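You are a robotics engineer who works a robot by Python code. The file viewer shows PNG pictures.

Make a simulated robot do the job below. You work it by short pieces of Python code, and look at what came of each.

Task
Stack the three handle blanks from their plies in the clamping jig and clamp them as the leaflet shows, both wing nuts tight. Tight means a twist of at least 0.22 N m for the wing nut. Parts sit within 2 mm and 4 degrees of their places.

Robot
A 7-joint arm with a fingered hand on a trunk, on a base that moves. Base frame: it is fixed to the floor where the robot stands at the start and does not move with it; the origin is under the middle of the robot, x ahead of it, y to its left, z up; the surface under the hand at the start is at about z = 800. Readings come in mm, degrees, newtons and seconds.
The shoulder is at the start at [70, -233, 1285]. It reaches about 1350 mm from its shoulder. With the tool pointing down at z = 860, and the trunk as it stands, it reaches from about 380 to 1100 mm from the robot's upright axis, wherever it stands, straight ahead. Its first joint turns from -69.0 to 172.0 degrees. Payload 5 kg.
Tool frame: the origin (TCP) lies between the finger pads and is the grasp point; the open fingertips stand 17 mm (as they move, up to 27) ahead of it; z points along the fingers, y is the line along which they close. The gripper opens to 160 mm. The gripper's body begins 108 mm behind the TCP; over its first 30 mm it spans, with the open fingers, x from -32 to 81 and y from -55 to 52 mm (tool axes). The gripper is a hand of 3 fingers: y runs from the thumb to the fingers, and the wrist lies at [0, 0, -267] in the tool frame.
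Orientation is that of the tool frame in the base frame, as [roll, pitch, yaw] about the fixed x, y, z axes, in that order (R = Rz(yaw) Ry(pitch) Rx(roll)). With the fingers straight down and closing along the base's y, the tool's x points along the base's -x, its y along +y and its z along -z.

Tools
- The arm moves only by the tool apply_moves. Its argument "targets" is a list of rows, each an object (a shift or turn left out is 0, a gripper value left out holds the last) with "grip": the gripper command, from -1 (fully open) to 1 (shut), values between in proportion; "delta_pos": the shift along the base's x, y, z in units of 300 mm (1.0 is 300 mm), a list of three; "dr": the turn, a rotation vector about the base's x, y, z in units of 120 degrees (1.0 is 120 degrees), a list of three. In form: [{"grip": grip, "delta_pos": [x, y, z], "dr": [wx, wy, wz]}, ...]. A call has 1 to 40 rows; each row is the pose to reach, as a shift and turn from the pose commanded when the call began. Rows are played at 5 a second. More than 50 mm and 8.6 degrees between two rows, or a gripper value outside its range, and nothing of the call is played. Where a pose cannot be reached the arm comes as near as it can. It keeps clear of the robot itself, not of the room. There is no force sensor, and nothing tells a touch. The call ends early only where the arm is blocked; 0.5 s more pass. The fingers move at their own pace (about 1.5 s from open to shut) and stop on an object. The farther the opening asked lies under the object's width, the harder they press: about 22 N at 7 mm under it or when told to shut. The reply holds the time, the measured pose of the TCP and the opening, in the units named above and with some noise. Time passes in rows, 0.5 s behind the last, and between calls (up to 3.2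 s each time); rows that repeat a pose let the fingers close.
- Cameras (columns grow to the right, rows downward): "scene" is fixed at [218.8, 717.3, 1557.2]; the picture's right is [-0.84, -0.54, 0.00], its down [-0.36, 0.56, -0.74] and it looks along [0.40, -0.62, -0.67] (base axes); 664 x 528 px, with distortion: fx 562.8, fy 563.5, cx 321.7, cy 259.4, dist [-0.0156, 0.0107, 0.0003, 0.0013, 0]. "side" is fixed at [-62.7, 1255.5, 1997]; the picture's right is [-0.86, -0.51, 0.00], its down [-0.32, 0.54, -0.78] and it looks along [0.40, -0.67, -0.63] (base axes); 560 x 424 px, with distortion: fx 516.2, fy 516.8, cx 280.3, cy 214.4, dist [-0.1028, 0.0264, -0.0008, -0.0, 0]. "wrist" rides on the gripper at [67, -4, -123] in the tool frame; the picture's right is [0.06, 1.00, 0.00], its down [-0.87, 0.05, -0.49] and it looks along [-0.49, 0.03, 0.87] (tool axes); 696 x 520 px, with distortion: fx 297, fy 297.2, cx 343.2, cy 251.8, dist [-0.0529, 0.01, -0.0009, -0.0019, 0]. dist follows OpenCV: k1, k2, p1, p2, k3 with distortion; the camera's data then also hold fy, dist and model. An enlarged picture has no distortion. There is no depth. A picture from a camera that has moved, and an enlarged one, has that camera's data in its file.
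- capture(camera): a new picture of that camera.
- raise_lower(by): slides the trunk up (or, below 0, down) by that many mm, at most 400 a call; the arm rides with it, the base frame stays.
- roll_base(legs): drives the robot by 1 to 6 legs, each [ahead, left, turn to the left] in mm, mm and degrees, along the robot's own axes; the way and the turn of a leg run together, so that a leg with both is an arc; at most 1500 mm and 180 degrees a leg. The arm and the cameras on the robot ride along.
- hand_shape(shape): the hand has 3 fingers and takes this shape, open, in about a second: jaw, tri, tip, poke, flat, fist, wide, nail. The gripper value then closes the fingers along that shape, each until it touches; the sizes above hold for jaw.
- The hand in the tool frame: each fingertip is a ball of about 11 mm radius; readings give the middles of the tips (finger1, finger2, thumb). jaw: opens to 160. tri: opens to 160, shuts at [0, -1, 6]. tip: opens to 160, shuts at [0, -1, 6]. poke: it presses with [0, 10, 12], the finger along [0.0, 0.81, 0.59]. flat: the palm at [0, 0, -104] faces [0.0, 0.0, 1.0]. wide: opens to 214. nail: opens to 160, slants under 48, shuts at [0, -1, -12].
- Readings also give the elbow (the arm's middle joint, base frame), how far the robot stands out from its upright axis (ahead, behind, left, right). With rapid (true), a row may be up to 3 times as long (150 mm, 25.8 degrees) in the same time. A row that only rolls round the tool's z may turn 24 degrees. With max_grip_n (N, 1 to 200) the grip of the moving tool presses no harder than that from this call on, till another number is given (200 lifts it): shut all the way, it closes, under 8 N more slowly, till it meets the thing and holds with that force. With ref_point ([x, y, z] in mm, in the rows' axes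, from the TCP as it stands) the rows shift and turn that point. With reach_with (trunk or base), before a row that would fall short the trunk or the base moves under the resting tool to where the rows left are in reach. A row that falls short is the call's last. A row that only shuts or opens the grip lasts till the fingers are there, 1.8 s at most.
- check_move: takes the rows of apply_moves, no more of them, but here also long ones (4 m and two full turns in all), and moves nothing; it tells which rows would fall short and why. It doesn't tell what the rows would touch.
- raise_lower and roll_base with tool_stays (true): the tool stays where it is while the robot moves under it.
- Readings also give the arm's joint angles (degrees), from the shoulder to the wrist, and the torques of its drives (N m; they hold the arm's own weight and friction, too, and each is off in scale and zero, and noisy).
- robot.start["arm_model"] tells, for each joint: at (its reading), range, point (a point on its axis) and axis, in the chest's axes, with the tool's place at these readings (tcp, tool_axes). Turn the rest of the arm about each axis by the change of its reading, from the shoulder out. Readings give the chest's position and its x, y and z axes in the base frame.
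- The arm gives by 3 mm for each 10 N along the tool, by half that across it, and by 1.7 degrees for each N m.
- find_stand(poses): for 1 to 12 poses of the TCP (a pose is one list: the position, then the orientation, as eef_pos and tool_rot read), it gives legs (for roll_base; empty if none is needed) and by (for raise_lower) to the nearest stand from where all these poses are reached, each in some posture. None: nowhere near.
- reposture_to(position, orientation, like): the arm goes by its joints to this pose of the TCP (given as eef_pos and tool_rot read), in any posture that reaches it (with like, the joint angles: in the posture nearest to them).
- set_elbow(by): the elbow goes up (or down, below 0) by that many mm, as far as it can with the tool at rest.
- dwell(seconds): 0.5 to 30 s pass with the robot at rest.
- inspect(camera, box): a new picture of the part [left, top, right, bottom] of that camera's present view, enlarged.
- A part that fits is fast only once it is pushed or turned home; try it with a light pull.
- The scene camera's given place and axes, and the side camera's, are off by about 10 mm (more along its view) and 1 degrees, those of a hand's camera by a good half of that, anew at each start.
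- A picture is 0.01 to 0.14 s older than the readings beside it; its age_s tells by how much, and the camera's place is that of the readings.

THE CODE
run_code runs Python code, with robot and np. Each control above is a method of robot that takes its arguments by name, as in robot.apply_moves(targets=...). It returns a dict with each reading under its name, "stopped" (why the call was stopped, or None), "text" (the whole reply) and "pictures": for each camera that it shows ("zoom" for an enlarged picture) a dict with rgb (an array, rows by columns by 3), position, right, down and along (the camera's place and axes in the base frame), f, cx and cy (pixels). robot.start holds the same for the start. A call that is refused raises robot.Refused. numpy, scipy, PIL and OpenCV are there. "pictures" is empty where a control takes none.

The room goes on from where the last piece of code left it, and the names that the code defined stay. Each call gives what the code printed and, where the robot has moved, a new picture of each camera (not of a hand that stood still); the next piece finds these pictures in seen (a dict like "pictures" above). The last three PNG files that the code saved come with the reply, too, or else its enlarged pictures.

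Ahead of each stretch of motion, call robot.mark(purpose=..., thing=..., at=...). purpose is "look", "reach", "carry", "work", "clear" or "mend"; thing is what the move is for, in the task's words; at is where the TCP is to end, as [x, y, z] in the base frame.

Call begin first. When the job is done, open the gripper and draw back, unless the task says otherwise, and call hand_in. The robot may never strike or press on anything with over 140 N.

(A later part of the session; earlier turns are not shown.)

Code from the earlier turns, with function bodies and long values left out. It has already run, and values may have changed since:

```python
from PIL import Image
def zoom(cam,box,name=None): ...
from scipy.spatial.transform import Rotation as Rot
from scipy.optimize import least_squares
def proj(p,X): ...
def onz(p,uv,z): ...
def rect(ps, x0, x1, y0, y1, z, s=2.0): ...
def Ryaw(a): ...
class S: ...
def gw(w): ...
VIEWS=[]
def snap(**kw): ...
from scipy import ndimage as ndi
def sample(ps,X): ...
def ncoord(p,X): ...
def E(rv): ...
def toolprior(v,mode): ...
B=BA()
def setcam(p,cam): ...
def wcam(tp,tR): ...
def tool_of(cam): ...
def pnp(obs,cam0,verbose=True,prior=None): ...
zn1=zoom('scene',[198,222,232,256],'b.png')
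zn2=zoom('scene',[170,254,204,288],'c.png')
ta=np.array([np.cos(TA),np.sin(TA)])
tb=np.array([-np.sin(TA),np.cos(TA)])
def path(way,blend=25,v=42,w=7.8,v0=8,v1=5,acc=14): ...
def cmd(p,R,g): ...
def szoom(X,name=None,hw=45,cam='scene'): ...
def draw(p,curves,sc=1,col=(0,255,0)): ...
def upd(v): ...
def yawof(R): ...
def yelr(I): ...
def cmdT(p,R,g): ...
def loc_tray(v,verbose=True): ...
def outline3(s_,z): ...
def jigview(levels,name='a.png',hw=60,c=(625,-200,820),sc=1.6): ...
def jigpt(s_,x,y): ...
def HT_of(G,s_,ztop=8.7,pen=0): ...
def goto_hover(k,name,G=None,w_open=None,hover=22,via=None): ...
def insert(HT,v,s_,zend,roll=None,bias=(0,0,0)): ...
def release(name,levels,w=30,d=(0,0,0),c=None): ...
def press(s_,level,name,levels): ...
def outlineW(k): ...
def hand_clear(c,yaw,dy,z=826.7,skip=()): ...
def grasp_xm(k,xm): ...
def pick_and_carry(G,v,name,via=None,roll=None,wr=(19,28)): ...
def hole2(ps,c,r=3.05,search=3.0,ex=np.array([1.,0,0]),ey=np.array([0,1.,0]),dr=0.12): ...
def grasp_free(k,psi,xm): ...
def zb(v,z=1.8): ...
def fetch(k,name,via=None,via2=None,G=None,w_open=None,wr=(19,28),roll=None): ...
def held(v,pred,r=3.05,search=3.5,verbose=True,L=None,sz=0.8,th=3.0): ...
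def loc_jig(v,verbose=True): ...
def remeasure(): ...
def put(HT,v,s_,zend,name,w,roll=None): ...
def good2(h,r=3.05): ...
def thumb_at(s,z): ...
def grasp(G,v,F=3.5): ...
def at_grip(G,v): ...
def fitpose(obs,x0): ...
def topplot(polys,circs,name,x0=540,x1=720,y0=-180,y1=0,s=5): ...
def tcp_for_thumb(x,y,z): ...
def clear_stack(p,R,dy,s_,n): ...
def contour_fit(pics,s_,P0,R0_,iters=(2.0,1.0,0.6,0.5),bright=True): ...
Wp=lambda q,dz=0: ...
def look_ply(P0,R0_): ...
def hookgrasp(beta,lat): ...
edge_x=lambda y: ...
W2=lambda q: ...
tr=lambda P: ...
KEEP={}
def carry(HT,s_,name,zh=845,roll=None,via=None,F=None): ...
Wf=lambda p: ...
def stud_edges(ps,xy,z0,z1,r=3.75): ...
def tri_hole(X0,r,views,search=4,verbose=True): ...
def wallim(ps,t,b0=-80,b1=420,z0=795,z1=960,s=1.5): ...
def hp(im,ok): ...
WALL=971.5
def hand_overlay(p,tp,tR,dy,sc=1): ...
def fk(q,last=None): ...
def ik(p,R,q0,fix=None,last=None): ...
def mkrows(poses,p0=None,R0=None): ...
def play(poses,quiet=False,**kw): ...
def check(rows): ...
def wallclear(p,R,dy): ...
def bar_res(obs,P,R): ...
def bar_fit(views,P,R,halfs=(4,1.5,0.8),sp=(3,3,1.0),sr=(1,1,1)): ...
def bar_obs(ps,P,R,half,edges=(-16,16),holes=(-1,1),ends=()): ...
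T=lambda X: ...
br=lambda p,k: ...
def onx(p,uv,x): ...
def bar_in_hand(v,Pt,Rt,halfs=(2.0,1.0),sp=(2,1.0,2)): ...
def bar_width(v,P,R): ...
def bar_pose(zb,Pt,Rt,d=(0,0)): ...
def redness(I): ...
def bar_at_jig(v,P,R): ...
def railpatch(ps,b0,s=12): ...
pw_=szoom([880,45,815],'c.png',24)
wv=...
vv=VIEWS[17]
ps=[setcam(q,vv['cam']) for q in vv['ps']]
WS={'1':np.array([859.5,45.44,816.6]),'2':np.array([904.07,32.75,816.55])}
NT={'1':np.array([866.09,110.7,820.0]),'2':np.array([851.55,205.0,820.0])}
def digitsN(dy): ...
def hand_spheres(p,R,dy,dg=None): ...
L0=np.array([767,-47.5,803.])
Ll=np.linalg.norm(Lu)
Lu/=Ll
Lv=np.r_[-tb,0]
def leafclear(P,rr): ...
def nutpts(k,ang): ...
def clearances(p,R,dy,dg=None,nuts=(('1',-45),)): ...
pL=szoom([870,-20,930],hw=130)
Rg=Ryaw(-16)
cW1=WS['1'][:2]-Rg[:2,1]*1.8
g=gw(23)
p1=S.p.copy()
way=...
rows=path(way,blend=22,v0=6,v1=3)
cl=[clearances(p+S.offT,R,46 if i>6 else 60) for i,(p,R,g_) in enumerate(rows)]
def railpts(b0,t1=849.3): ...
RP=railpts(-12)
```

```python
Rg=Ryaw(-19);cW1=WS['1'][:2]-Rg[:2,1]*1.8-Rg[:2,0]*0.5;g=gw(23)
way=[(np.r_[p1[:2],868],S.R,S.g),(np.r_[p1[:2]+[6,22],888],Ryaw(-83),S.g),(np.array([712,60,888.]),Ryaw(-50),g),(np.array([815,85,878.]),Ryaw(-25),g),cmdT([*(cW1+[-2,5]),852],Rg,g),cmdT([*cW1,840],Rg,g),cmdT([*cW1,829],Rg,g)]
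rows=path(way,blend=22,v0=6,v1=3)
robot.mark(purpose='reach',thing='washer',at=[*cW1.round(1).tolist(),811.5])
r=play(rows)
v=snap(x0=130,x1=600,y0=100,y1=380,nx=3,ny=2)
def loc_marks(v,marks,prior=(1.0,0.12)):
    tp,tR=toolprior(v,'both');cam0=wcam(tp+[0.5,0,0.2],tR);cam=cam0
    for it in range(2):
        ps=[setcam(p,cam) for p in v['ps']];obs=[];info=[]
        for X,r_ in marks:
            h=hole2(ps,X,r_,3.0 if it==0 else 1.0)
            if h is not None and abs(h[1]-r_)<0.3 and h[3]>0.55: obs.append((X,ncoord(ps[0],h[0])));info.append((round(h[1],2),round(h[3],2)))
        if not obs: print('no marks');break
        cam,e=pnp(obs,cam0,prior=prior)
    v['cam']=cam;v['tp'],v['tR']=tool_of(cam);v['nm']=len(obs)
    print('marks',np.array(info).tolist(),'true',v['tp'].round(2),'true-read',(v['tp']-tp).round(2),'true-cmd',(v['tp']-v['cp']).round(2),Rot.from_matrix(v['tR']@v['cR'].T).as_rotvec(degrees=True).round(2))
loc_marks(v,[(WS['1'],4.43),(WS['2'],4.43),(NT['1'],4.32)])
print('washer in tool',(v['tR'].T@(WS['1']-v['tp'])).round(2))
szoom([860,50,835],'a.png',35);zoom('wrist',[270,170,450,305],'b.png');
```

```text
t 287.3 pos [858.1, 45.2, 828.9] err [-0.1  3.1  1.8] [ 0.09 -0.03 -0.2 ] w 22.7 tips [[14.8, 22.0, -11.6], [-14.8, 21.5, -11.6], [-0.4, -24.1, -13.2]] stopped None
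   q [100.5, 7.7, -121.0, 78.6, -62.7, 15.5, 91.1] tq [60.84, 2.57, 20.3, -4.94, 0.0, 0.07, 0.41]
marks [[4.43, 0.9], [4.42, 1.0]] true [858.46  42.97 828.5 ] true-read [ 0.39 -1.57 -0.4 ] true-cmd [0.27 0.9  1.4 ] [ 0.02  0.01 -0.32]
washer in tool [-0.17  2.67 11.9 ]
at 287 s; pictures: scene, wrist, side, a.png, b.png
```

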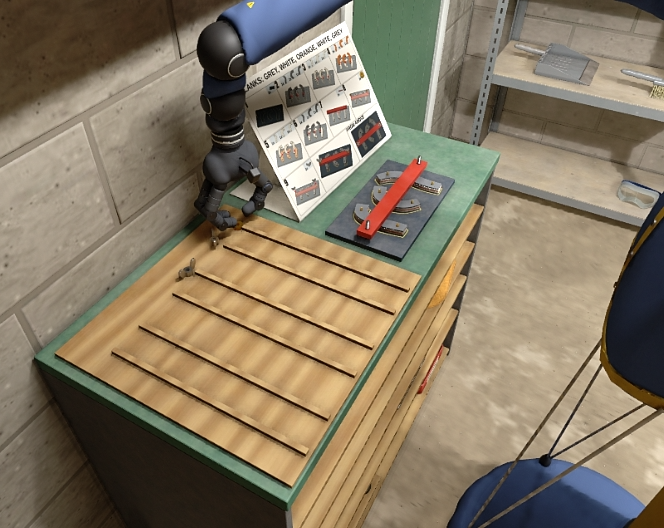

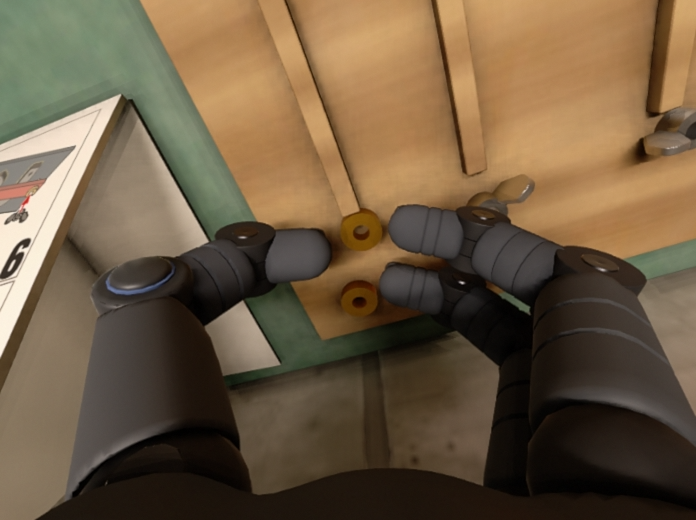

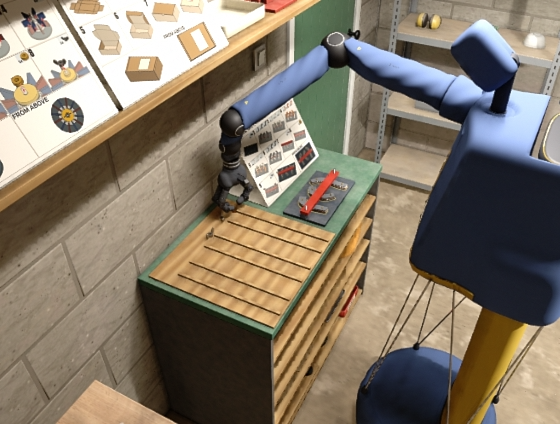

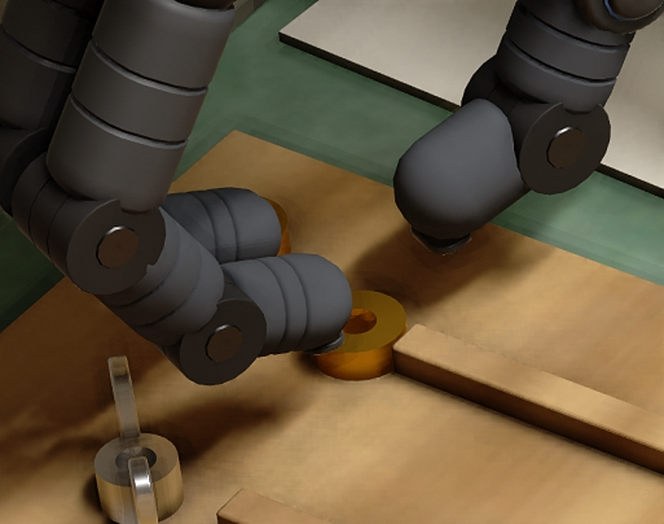

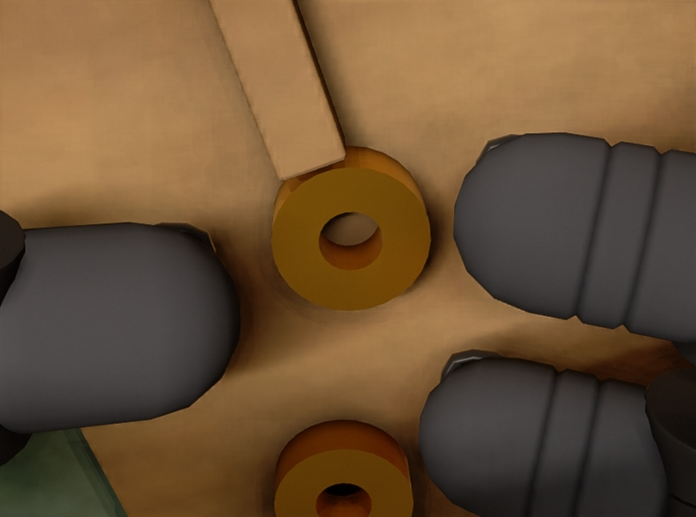

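```python
tp,tR=v['tp'],v['tR']
pt=szoom(tp+tR@[0,-19,-2],hw=9);pf=szoom(tp+tR@[15,17,-2],hw=9)
pw=setcam(zoom('wrist',[300,200,416,287]),v['cam'])
def grid(p,x,y0,y1):
    cv=[proj(p,tp+np.array([[x,y0,z],[x,y1,z]])@tR.T) for z in (0,)]
    return cv
ims=[]
for p,x,yc in ((pt,0,-18.6),(pf,15,16.8)):
    sg=-1 if yc<0 else 1
    bx=tp+np.array([[x-6.5,yc,0],[x+6.5,yc,0],[x+6.5,yc+sg*9,-2 if sg<0 else -4.4]])@tR.T
    ims.append(draw(br(p,1.35),[proj(p,bx)],1,(255,255,0)))
Image.fromarray(np.hstack(ims)).save('a.png')
cv=[proj(pw,tp+np.array([[x-6.5,yc,0],[x+6.5,yc,0],[x+6.5,yc+np.sign(yc)*9,-2 if yc<0 else -4.4]])@tR.T) for x,yc in ((0,-18.6),(15,16.8),(-15,16.8))]
Image.fromarray(draw(br(pw,1.3),cv,1.4,(255,255,0))).save('b.png')
```

```text
at 287 s; pictures: a.png, b.png
```

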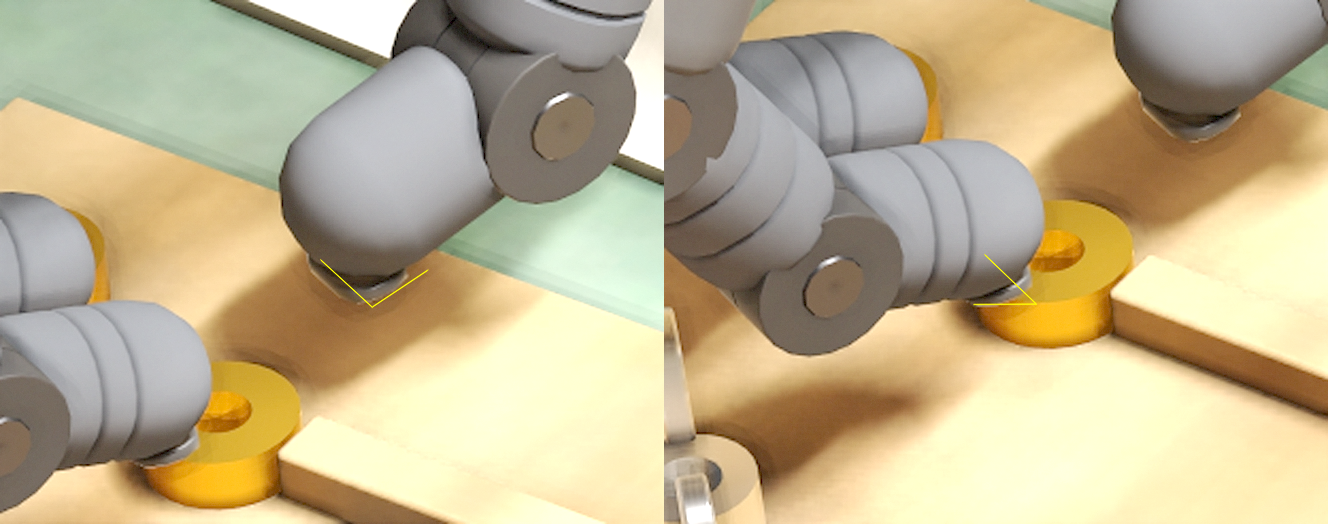

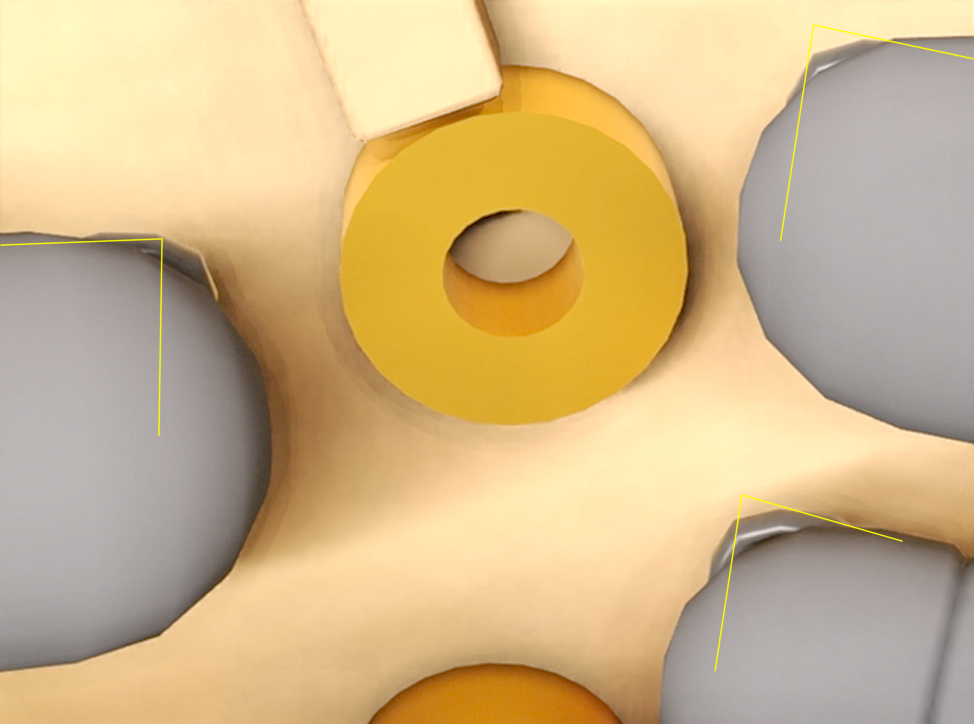

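```python
def washer_in_hand(v,Wt,sz=1.0,show=True):
    ps=[setcam(q,wcam(np.zeros(3),np.eye(3))) for q in v['ps']];C=ps[0]['position'];ex,ey=np.eye(3)[:2];X=np.array(Wt,float)
    for it in range(2):
        h=hole2(ps,X,4.43,3.5 if it==0 else 1.0,ex,ey);o=hole2(ps,h[0] if h else X,10.96,1.0,ex,ey,dr=0.2)
        if h is None: print('  no hole');return X
        sc=(4.43/h[1]*0.3+(10.96/o[1] if o is not None and o[3]>0.4 else 4.43/h[1])*0.7);Xs=C+(h[0]-C)*sc
        X=C+(h[0]-C)*((0.5*Xs[2]+0.5*Wt[2])-C[2])/(h[0]-C)[2] if it==0 else h[0]
    print('  washer in tool',X.round(2),'by size z',Xs[2].round(2),'r',round(h[1],2),round(h[3],2),None if o is None else (round(o[1],2),round(o[3],2),(o[0]-h[0]).round(2)))
    return X
upd(v);S.off[2]=1.6;cW1=WS['1'][:2]-Rg[:2,1]*2.8-Rg[:2,0]*0.4;g=S.g
rows=[cmd([*cW1,z],Rg,g) for z in (823,817,813,811.2)]+[cmd([*cW1,811.2],Rg,1.0)]*3
r=play(rows,max_grip_n=5)
v=snap(x0=280,x1=440,y0=190,y1=310,nx=1,ny=1);tp,tR=toolprior(v,'both');print(tp)
W0=washer_in_hand(v,tR.T@(WS['1']-tp))
szoom([860,45,818],'a.png',16);Image.fromarray(br(v['ps'][0],1.2)['rgb']).save('b.png')
```

```text
t 289.7 pos [858.9, 43.8, 810.5] err [0.2 2.  0.9] [ 0.11 -0.02 -0.12] w 5.9 tips [[14.6, 15.0, -11.2], [-14.5, 11.4, -12.3], [-0.2, -17.3, -13.0]] stopped None
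   q [99.7, 7.3, -122.1, 77.9, -61.4, 15.3, 90.6] tq [58.44, 0.31, 19.92, -3.29, -0.21, 1.04, 0.48]
[859.51233765  43.15527374 811.12655643]
  washer in tool [ 1.33  1.82 -5.26] by size z -5.03 r 4.44 0.96 (np.float64(10.92), np.float64(0.58), array([-0.02, -0.03,  0.  ]))
at 290 s; pictures: scene, wrist, side, a.png, b.png
```

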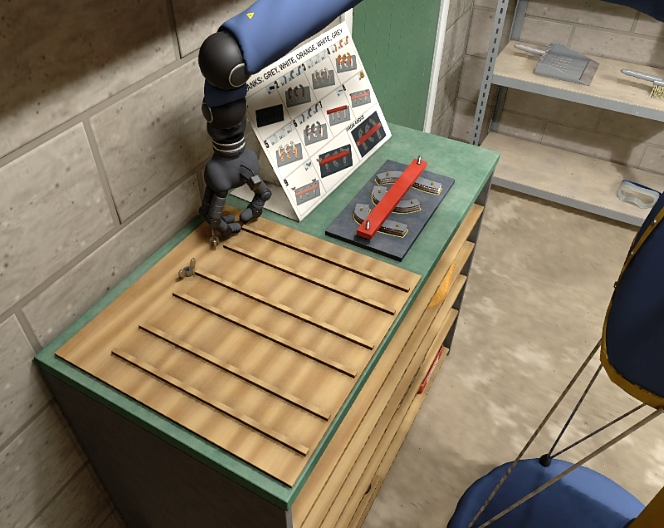

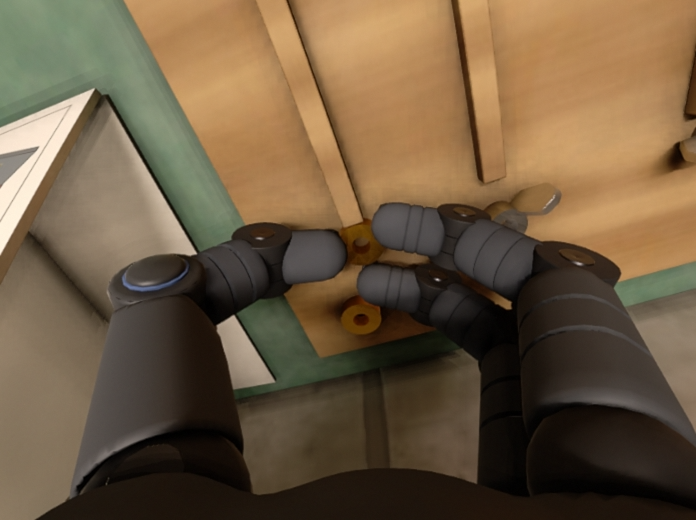

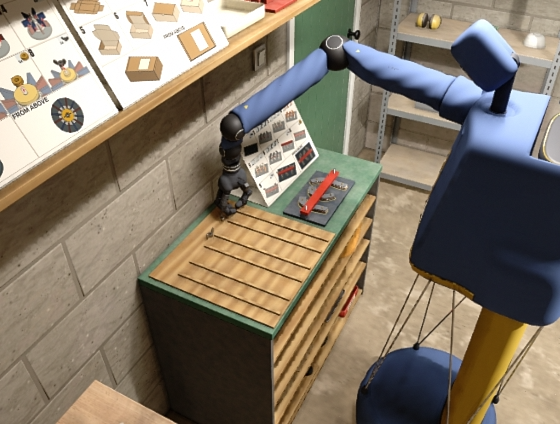

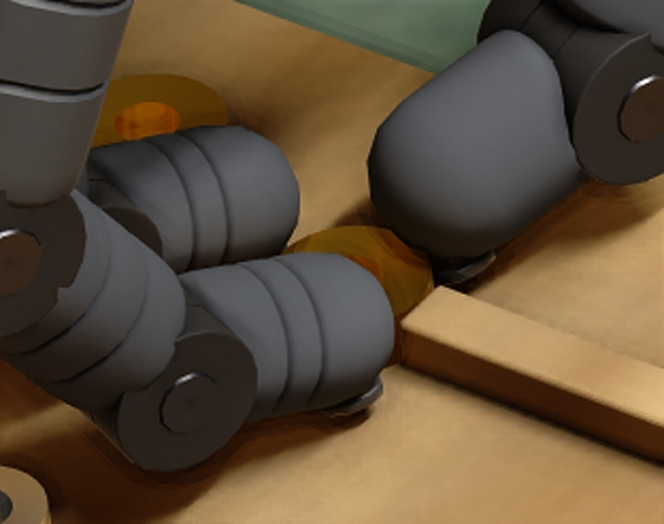

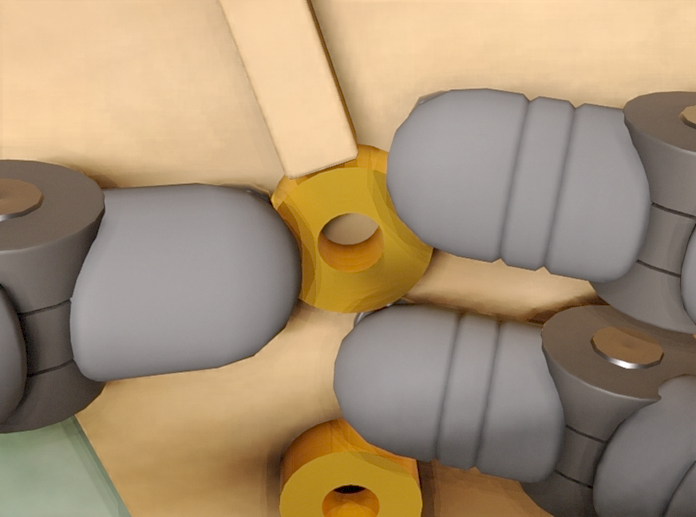

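```python
robot.mark(purpose='carry',thing='washer',at=[*stF.round(1).tolist(),846])
p0=S.p.copy();r=play([(p0+[0.3,0,2],S.R,1.0),(p0+[0.6,0,6],S.R,1.0),(p0+[0.6,0.5,13],S.R,1.0)])
v=snap(x0=280,x1=440,y0=190,y1=310,nx=1,ny=1)
W1=washer_in_hand(v,W0)
szoom([860,45,826],'a.png',16);Image.fromarray(br(v['ps'][0],1.2)['rgb']).save('b.png')
```

```text
t 290.7 pos [858.8, 42.6, 823.8] err [-0.5  0.3  1.2] [ 0.21 -0.05 -0.02] w 5.3 tips [[14.6, 15.0, -11.2], [-15.5, 11.1, -11.5], [-0.2, -17.3, -13.0]] stopped None
   q [100.4, 7.6, -121.6, 78.5, -62.0, 15.6, 90.7] tq [59.72, 1.87, 19.44, -6.22, 0.01, 0.24, 0.43]
  washer in tool [ 1.56  1.72 -5.34] by size z -5.32 r 4.45 0.92 (np.float64(10.93), np.float64(0.62), array([ 0.02, -0.01,  0.  ]))
at 291 s; pictures: scene, wrist, side, a.png, b.png
```

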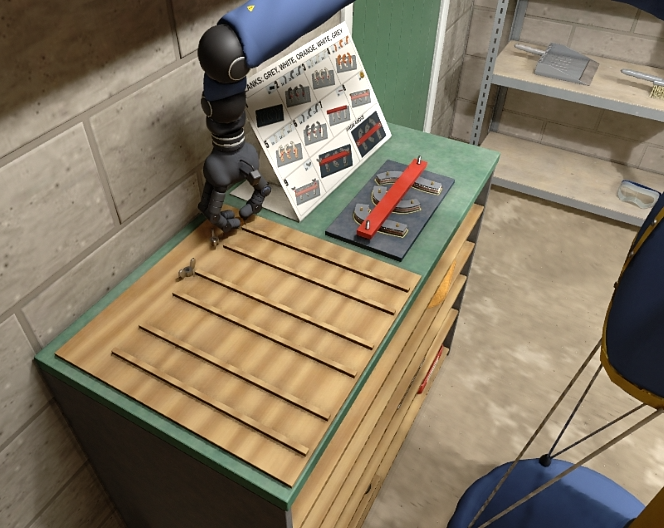

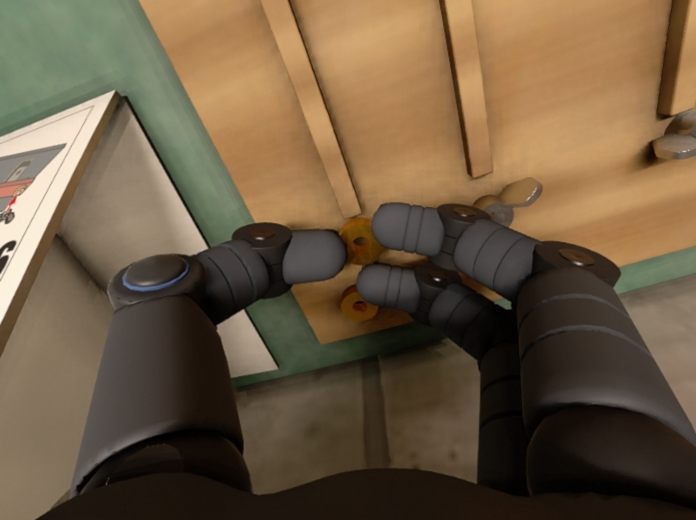

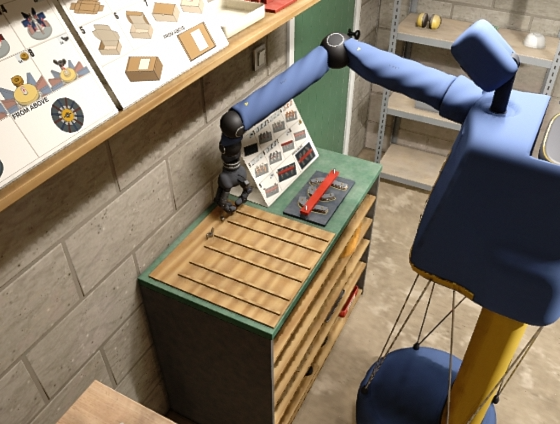

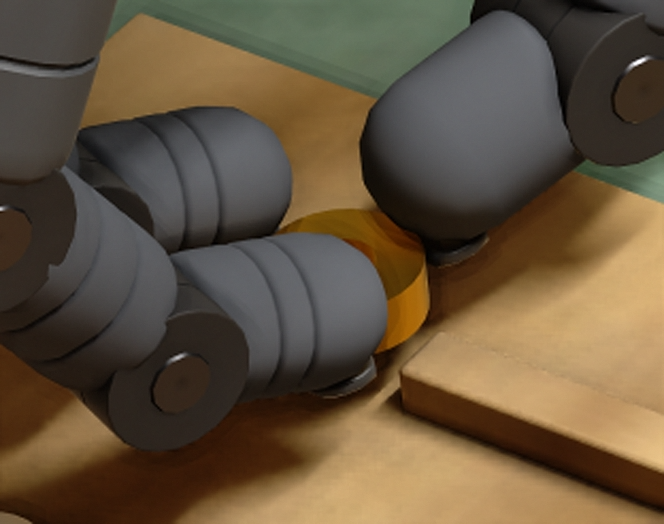

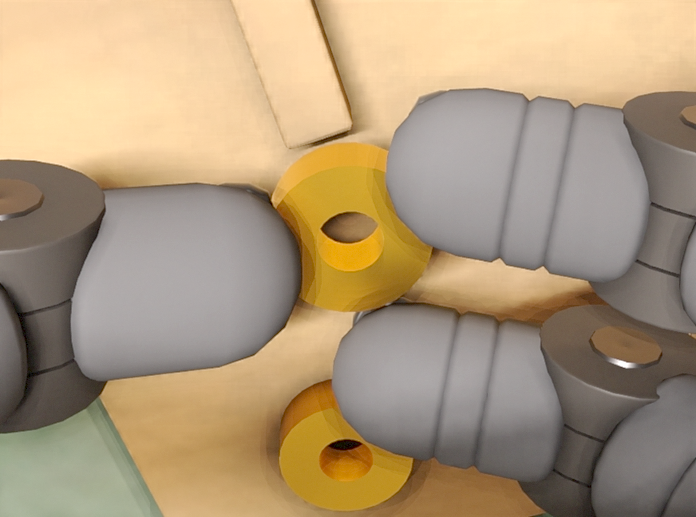

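```python
def ring_pose(Wt,nt,xy,zb,yaw,H=8.0):
    """tool pose that puts the ring's bottom centre at (xy,zb), its axis upright"""
    R=Ryaw(yaw);n=R@nt;ax=np.cross(n,[0,0,1]);R=E(np.degrees(ax))@R
    return np.r_[xy,zb]-R@(Wt-nt*H),R
def carry_to(p,R,way0,dy,name,dg=None):
    p0=S.p.copy()
    way=way0+[cmd(p+np.r_[(way0[-1][0][:2]-p[:2])/np.linalg.norm(way0[-1][0][:2]-p[:2])*18,24],R,1.0),cmd(p+[0,0,10],R,1.0),cmd(p,R,1.0)]
    rows=path(way,blend=20,v=40,v0=6,v1=2.5,acc=10)
    cl=[clearances(q+[0.6,1.4,1.4],Q,dy,dg,nuts=()) for q,Q,g_ in rows];t=robot.check_move(targets=mkrows(rows))['text'];m={k:min(c[k] for c in cl) for k in cl[0]};print(len(rows),m,t[:40])
    if 'every row' in t and m['leaf']>9 and m['wall']>8: return play(rows)
    print('NOT PLAYED')
nt=np.array([0,0,-1.]);S.off=np.array([-0.7,1.6,1.4]);S.roff=np.eye(3)
pH,RH_=ring_pose(W1,nt,stF,863.5,-65);p0=S.p.copy()
r=carry_to(pH,RH_,[(p0+[0,3,22],S.R,1.0),(np.array([825,82,872.]),Ryaw(-23),1.0),(np.array([715,62,888.]),Ryaw(-40),1.0),(np.array([640,-120,892.]),Ryaw(-58),1.0)],30,'washer')
v=snap(x0=60,x1=696,y0=0,y1=400,nx=3,ny=2);loc_jig2(v)
vz=dict(ps=[zoom('wrist',[300,190,416,277])]);W2=washer_in_hand(vz,W1)
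print((v['tp']+v['tR']@W2).round(2),stF)
szoom([*stF,862],'a.png',16);Image.fromarray(br(vz['ps'][0],1.2)['rgb']).save('b.png')
```

```text
20 {'wall': np.float64(61.5), 'leaf': np.float64(22.2), 'stud': np.float64(10.2)} every row is in reach
fingertips at the 
t 295.2 pos [633.2, -334.5, 865.1] err [0.2 1.7 0.3] [-0.13  0.05 -0.  ] w 5.4 tips [[14.6, 15.0, -11.2], [-15.2, 10.3, -10.9], [-0.2, -17.3, -13.0]] stopped None
   q [107.6, 53.8, -121.5, 120.2, -70.4, 0.2, 128.6] tq [42.32, -8.86, 20.57, -0.11, 0.02, 0.06, 0.38]
outline pts 31 holes 0 res 0.02 sd [0.5  0.18 0.57 0.14 0.15 0.15] true-read [-0.31  0.15 -0.01  0.   -0.    0.11] true-cmd [-0.27  1.3   0.09]
  washer in tool [ 1.13  1.81 -4.84] by size z -4.3 r 4.45 0.94 (np.float64(10.87), np.float64(0.6), array([0.04, 0.02, 0.  ]))
[ 633.92 -333.07  869.68] [ 633.20923642 -332.42813055]
at 295 s; pictures: scene, wrist, side, a.png, b.png
```

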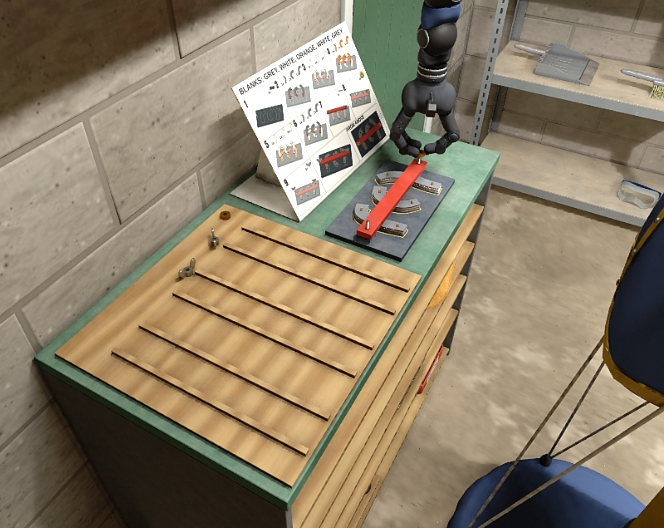

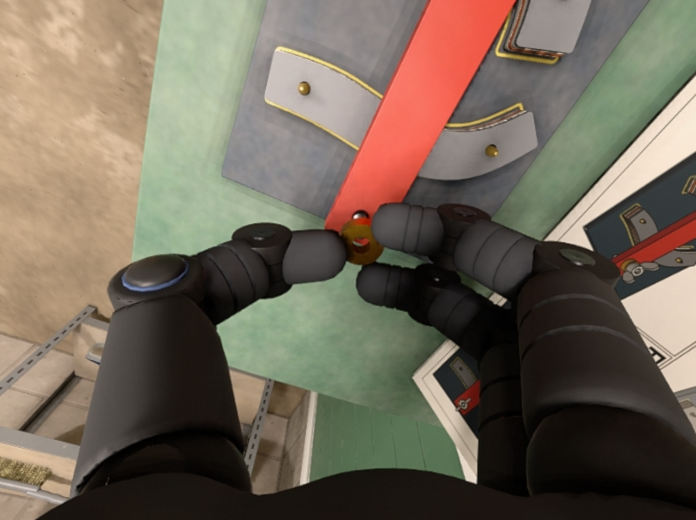

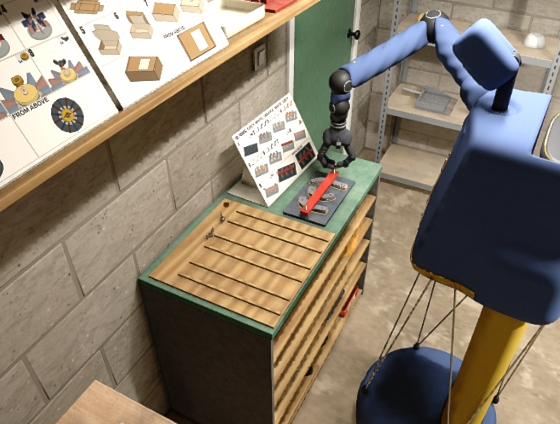

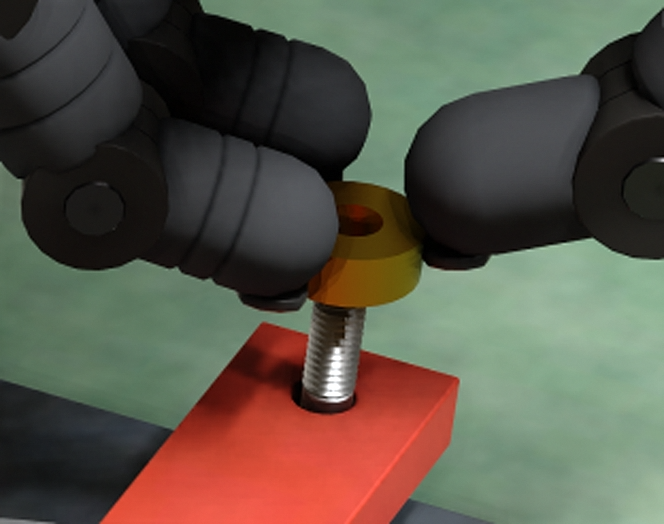

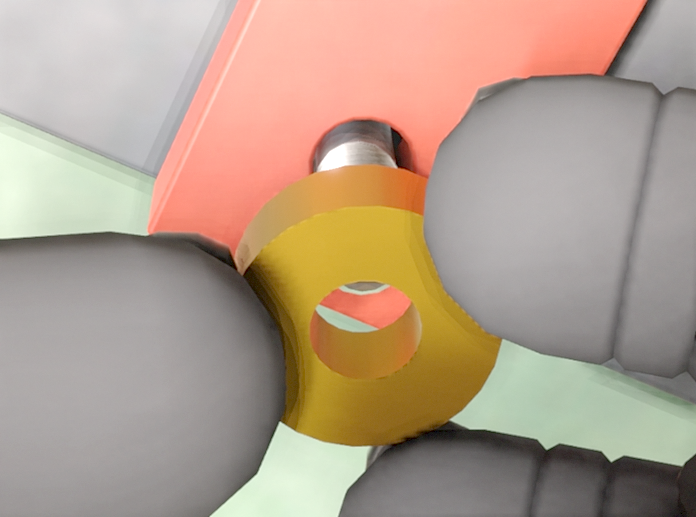

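```python
def frame_of(n):
    ex=np.cross([0,1,0],n);ex/=np.linalg.norm(ex);return np.c_[ex,np.cross(n,ex),n]
def arc_obs(p,Cn,n,r,a0,a1,half,thr=5.0,step=6):
    """edge rays of a circle; angles count from the direction toward the camera"""
    C=p['position'];u=C-Cn;u-=n*(u@n);u/=np.linalg.norm(u);w=np.cross(n,u);out=[]
    th=np.radians(np.arange(a0,a1+0.1,step));d=np.cos(th)[:,None]*u+np.sin(th)[:,None]*w;rs=np.arange(-half-0.3,half+0.31,0.05)
    I,ok=sample([p],Cn+d[:,None]*(r+rs)[None,:,None]);I=255*(np.maximum(I,0)/255)**0.6;g=np.linalg.norm(ndi.gaussian_filter1d(I,2.0,axis=1,order=1),axis=2)*4
    for i in range(len(th)):
        k=g[i,6:-6].argmax()+6
        if ok[i].all() and g[i,k]>thr and 6<k<len(rs)-7: q=Cn+d[i]*(r+rs[k])-C;out.append((C,q/np.linalg.norm(q)))
    return out
def ring_fit(specs,P,n,halfs=(1.2,0.6,0.4),sp=(1.5,1.5,1.0),sn=4.0,name='a.png'):
    """specs: (picture,radius,depth below the top,a0,a1,sigma)"""
    P0,F0=np.array(P,float),frame_of(np.array(n,float));x=np.zeros(5);pose=lambda x:(P0+x[:3],F0@E([x[3],x[4],0])[:,2])
    for half in halfs:
        P,n=pose(x);O=[(arc_obs(p,P-n*dz,n,r,a0,a1,half),r,dz,sg) for p,r,dz,a0,a1,sg in specs]
        def f(x):
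            P,n=pose(x);o=[]
            for ob,r,dz,sg in O:
                if not ob: continue
                C=ob[0][0];d=np.array([q[1] for q in ob]);c=P-n*dz;Y=C+d*(((c-C)@n)/(d@n))[:,None];o.append((np.linalg.norm(Y-c,axis=1)-r)/sg)
            return np.concatenate(o+[x[:3]/sp,x[3:]/sn])
        o=least_squares(f,x,loss='soft_l1');o=least_squares(f,o.x,loss='cauchy',f_scale=1.5);x=o.x
    P,n=pose(x);print('  ring n',[len(q[0]) for q in O],'res',np.median(np.abs(o.fun)).round(2),'top',P.round(2),'tilt',np.degrees(n[:2]).round(1),'sd',np.sqrt(np.diag(np.linalg.inv(o.jac.T@o.jac))).round(2))
    pics=[];[pics.append(s[0]) for s in specs if not any(s[0] is q for q in pics)];ims=[];F=frame_of(n);t=np.linspace(0,2*np.pi,60)
    for p in pics:
        cv=[proj(p,P-n*dz+r*(np.cos(t)[:,None]*F[:,0]+np.sin(t)[:,None]*F[:,1])) for q,r,dz,*_ in specs if q is p]
        ims.append(draw(br(p,1.1),cv,1,(0,255,255))[:517])
    Image.fromarray(np.hstack(ims)).save(name);return P,n
def washer_world(v,Wt,nt,st):
    tp,tR=v['tp'],v['tR'];pw=setcam(zoom('wrist',[300,190,416,277]),v['cam']);pS=szoom(tp+tR@Wt-[0,0,4],hw=13)
    specs=[(pw,4.43,0,-180,174,0.1),(pw,10.95,0,-35,15,0.15),(pw,10.95,8,-35,15,0.15),(pw,4.43,8,135,225,0.1),(pS,4.43,0,-180,174,0.25),(pS,10.95,8,-35,70,0.2),(pS,10.95,0,150,200,0.25)]
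    P,n=ring_fit(specs,tp+tR@Wt,tR@nt);Bt=P-8*n
    print('  bottom-stud',(Bt[:2]-st).round(2),'z',Bt[2].round(2),'in tool',(tR.T@(P-tp)).round(2))
    t=np.linspace(0,2*np.pi,60);ci=lambda r,z:np.c_[st[0]+r*np.cos(t),st[1]+r*np.sin(t),z+0*t]
    Image.fromarray(np.hstack([draw(br(p,1.1),[proj(p,ci(r,z)) for r,z in ((2.75,859.7),(3.75,844),(4.77,841.3))],1,(0,0,255))[:517] for p in (pw,pS)])).save('b.png')
    return tR.T@(P-tp),tR.T@n
W2,nt2=washer_world(v,W2,nt,stF)
```

```text
ring n [60, 7, 6, 16, 17, 13, 9] res 0.37 top [ 633.75 -332.84  870.24] tilt [-0.  -0.1] sd [0.03 0.03 0.05 0.2  0.29]
  bottom-stud [ 0.55 -0.39] z 862.24 in tool [ 1.41  1.76 -5.4 ]
at 295 s; pictures: a.png, b.png
```

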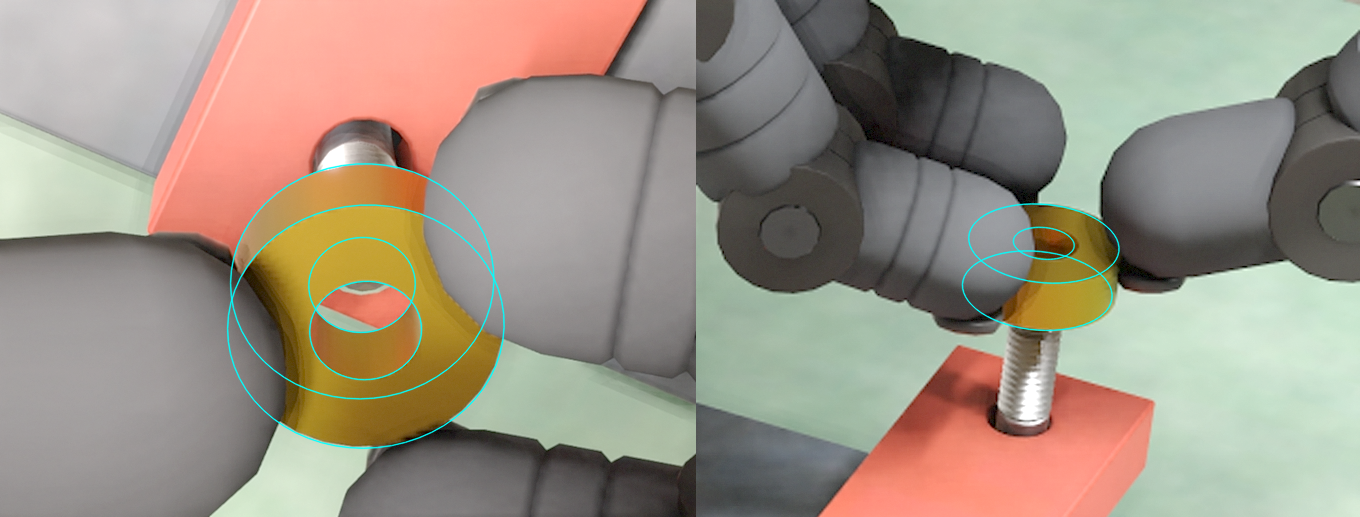

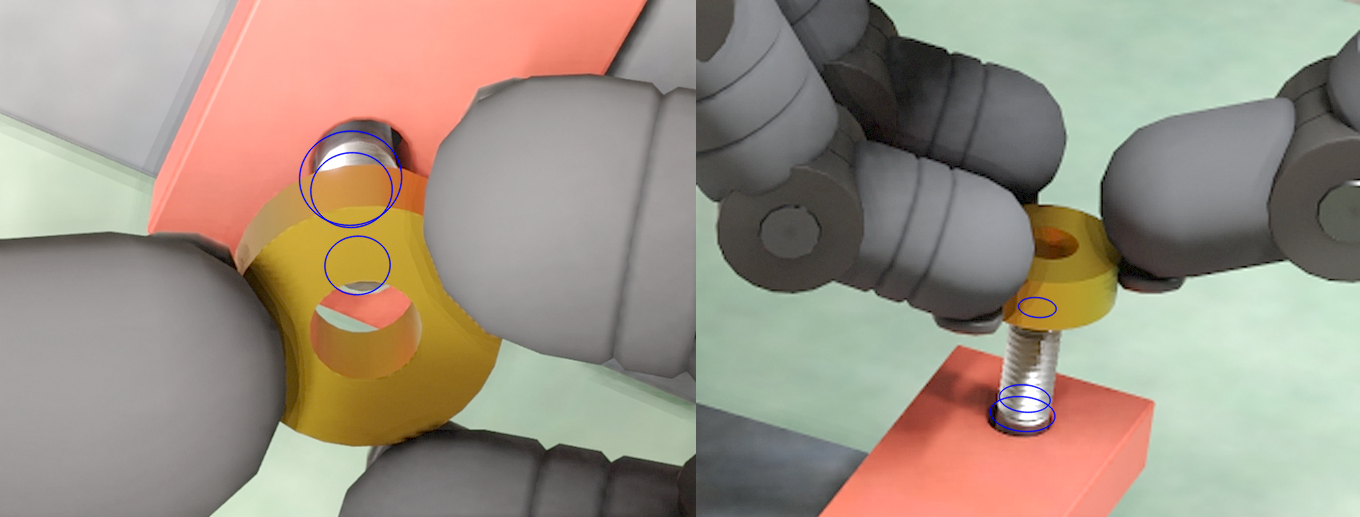

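```python
def washer_put(v,Wt,nt,st,d,name='washer'):
    upd(v);yw=yawof(v['tR']);S.off[2]=0.5*S.off[2]+0.5*1.0
    def P(z):
        R=v['tR'];return cmd(np.r_[st+d,z]-R@(Wt-nt*8),R,1.0)
    r=play([P(z) for z in (861.8,860.3,858.5,856)])
    vz=dict(ps=[zoom('wrist',[300,190,416,277])]);W=washer_in_hand(vz,Wt);Image.fromarray(br(vz['ps'][0],1.2)['rgb']).save('b.png')
    C=B['mt'];dd=np.linalg.norm((W-C)/(W-C)[2]*(Wt-C)[2]-(Wt-C));print('  shift in hand',dd.round(2))
    if dd<0.9:
        r=play([P(z) for z in (852,847,843.5,841.6)])
        robot.mark(purpose='clear',thing=name,at=[*st.round(1).tolist(),880])
        r=play([(S.p,S.R,gw(22))]*2)
    else: print('STOPPED')
    szoom([*st,850],'a.png',18)
washer_put(v,W2,nt2,stF,np.array([0.12,0.15]))
```

```text
t 296.2 pos [632.3, -333.8, 858.2] err [-0.3  1.8  0.1] [-0.13  0.05 -0.  ] w 5.3 tips [[14.6, 15.0, -11.2], [-15.2, 10.3, -10.9], [-0.2, -17.3, -13.0]] stopped None
   q [107.0, 53.7, -121.6, 120.1, -70.1, -0.3, 128.5] tq [42.16, -8.37, 20.61, -0.55, 0.1, 0.06, 0.39]
  washer in tool [ 0.97  1.83 -4.54] by size z -3.68 r 4.43 0.98 (np.float64(10.85), np.float64(0.58), array([0.05, 0.02, 0.  ]))
  shift in hand 0.03
t 297.4 pos [632.8, -334.6, 844.3] err [0.2 1.  0.6] [-0.13  0.05 -0.  ] w 5.4 tips [[14.6, 15.0, -11.2], [-15.2, 10.3, -10.9], [-0.2, -17.3, -13.0]] stopped None
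   q [105.6, 53.6, -121.7, 119.6, -69.3, -1.5, 128.2] tq [41.93, -7.05, 20.36, -0.01, -0.01, 0.03, 0.47]
t 298.9 pos [632.8, -334.6, 844.4] err [0.2 1.  0.7] [-0.09 -0.04 -0.  ] w 21.5 tips [[15.2, 21.8, -11.8], [-14.8, 21.3, -10.5], [-0.2, -24.3, -13.0]] stopped None
   q [105.6, 53.6, -121.7, 119.6, -69.3, -1.5, 128.2] tq [42.07, -6.77, 20.32, 0.5, -0.08, 0.21, 0.49]
at 299 s; pictures: scene, wrist, side, b.png, a.png
```

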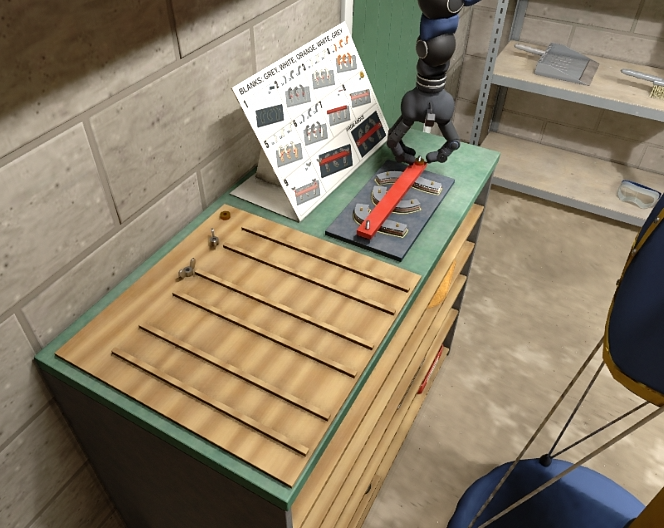

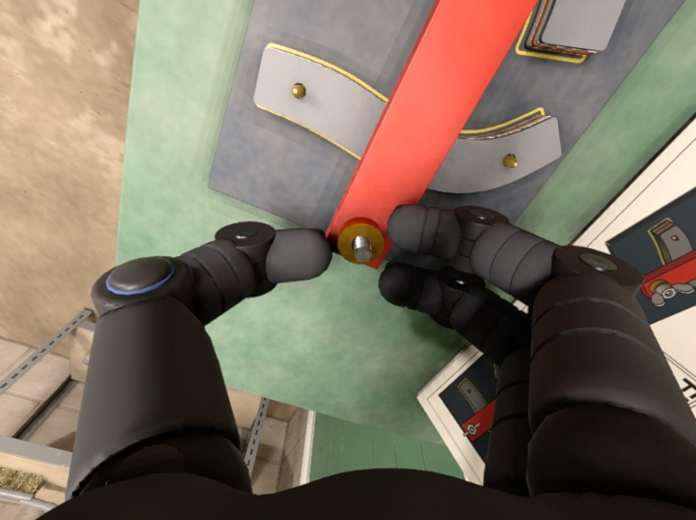

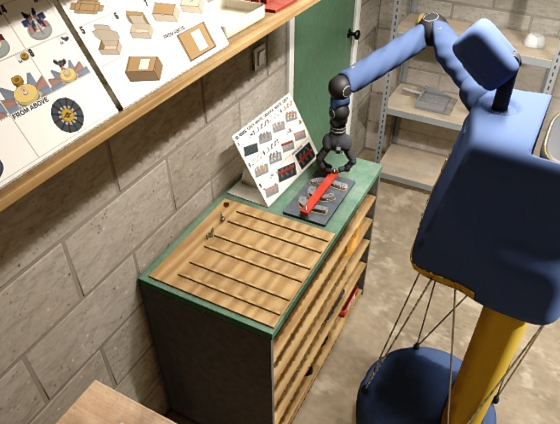

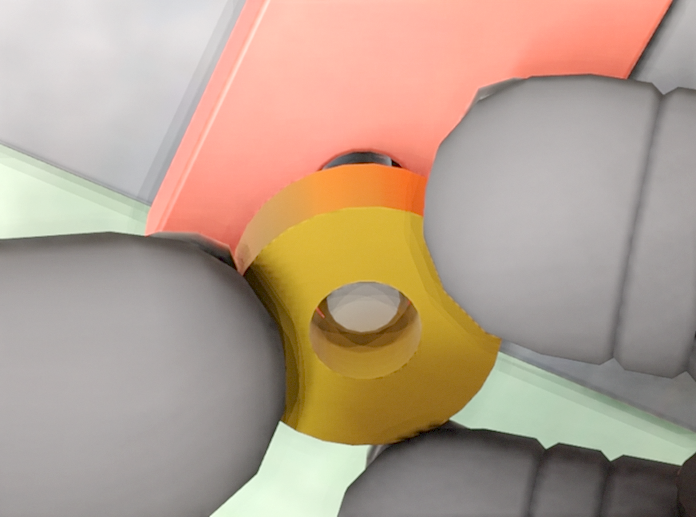

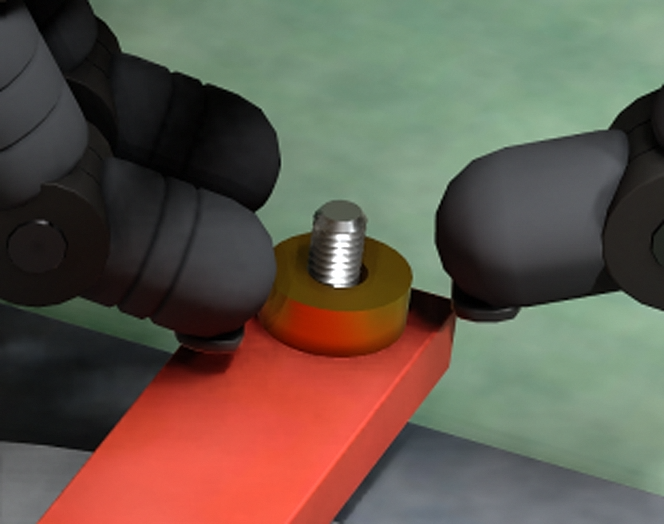

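```python
Rg=Ryaw(-10);cW2=WS['2'][:2]-Rg[:2,1]*2.4;g=gw(22);p1=S.p.copy();S.offT=np.array([0.5,1.2,1.5]);S.roffT=E([0,0,-0.2])
way=[(np.r_[p1[:2],874],S.R,g),(np.r_[p1[:2]+[2,25],892],Ryaw(-63),g),(np.array([650,-100,892.]),Ryaw(-50),g),(np.array([715,70,888.]),Ryaw(-32),g),(np.array([840,88,874.]),Ryaw(-15),g),cmdT([*(cW2+[-6,12]),853],Rg,g),cmdT([*cW2,840],Rg,g),cmdT([*cW2,829],Rg,g)]
rows=path(way,blend=20,v0=6,v1=3);t=robot.check_move(targets=mkrows(rows))['text']
cl=[clearances(p+S.offT,R,46) for p,R,g_ in rows[1:]];m={k:min(c[k] for c in cl) for k in cl[0]};print(len(rows),m,t[:30])
if 'every row' in t and m['leaf']>12 and m['wall']>10 and m['nut1']>4:
    robot.mark(purpose='reach',thing='washer',at=[*cW2.round(1).tolist(),811.3])
    r=play(rows)
    v=snap(x0=130,x1=600,y0=60,y1=340,nx=3,ny=2);loc_marks(v,[(WS['2'],4.43),(WS['2'],10.96),(NT['1'],4.32)])
    print('washer in tool',(v['tR'].T@(WS['2']-v['tp'])).round(2))
    if v['nm']>=1 and np.linalg.norm(v['tp'][:2]-cW2)<2.5:
        upd(v);S.off[2]=0.5*S.off[2]+0.5*1.6
        r=play([cmd([*cW2,z],Rg,g) for z in (823,817,813,811.3)]+[cmd([*cW2,811.3],Rg,1.0)]*3,max_grip_n=5)
        v=snap(x0=280,x1=440,y0=190,y1=310,nx=1,ny=1);tp,tR=toolprior(v,'both');print(tp)
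        W0=washer_in_hand(v,tR.T@(WS['2']-tp));Image.fromarray(br(v['ps'][0],1.2)['rgb']).save('b.png')
    szoom([904,33,820],'a.png',18)
```

```text
20 {'wall': np.float64(21.8), 'leaf': np.float64(22.9), 'nut1': np.float64(18.3), 'stud': np.float64(24.9)} every row is in reach
fingerti
t 303.3 pos [902.3, 31.7, 828.7] err [-0.9  2.5  1.2] [-0.03 -0.2  -0.  ] w 21.4 tips [[15.2, 21.8, -11.8], [-14.8, 21.3, -10.5], [-0.4, -22.8, -13.2]] stopped None
   q [100.3, 5.8, -123.7, 71.1, -61.6, 19.4, 77.1] tq [62.38, 2.78, 18.95, -6.16, 0.07, 0.05, 0.42]
marks [[4.49, 0.94], [11.02, 0.9], [4.37, 0.94]] true [903.56  29.86 830.04] true-read [ 0.77 -1.51  1.48] true-cmd [0.4  0.67 2.54] [-0.03 -0.19 -0.07]
washer in tool [ 0.03  2.93 13.49]
t 305.7 pos [903.0, 31.8, 811.1] err [-0.3  2.1  1.9] [-0.08 -0.48  0.03] w 5.1 tips [[15.4, 11.7, -9.9], [-15.7, 11.0, -11.0], [0.0, -18.6, -12.6]] stopped None
   q [99.0, 5.6, -123.9, 70.4, -61.1, 18.5, 76.9] tq [59.5, 0.99, 17.8, -6.03, 0.23, 0.04, 0.41]
[903.59257332  31.16710458 811.04413427]
  washer in tool [ 0.51  0.38 -5.15] by size z -4.78 r 4.45 0.9 (np.float64(10.89), np.float64(0.71), array([ 0.02, -0.02,  0.  ]))
at 306 s; pictures: scene, wrist, side, b.png, a.png
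```

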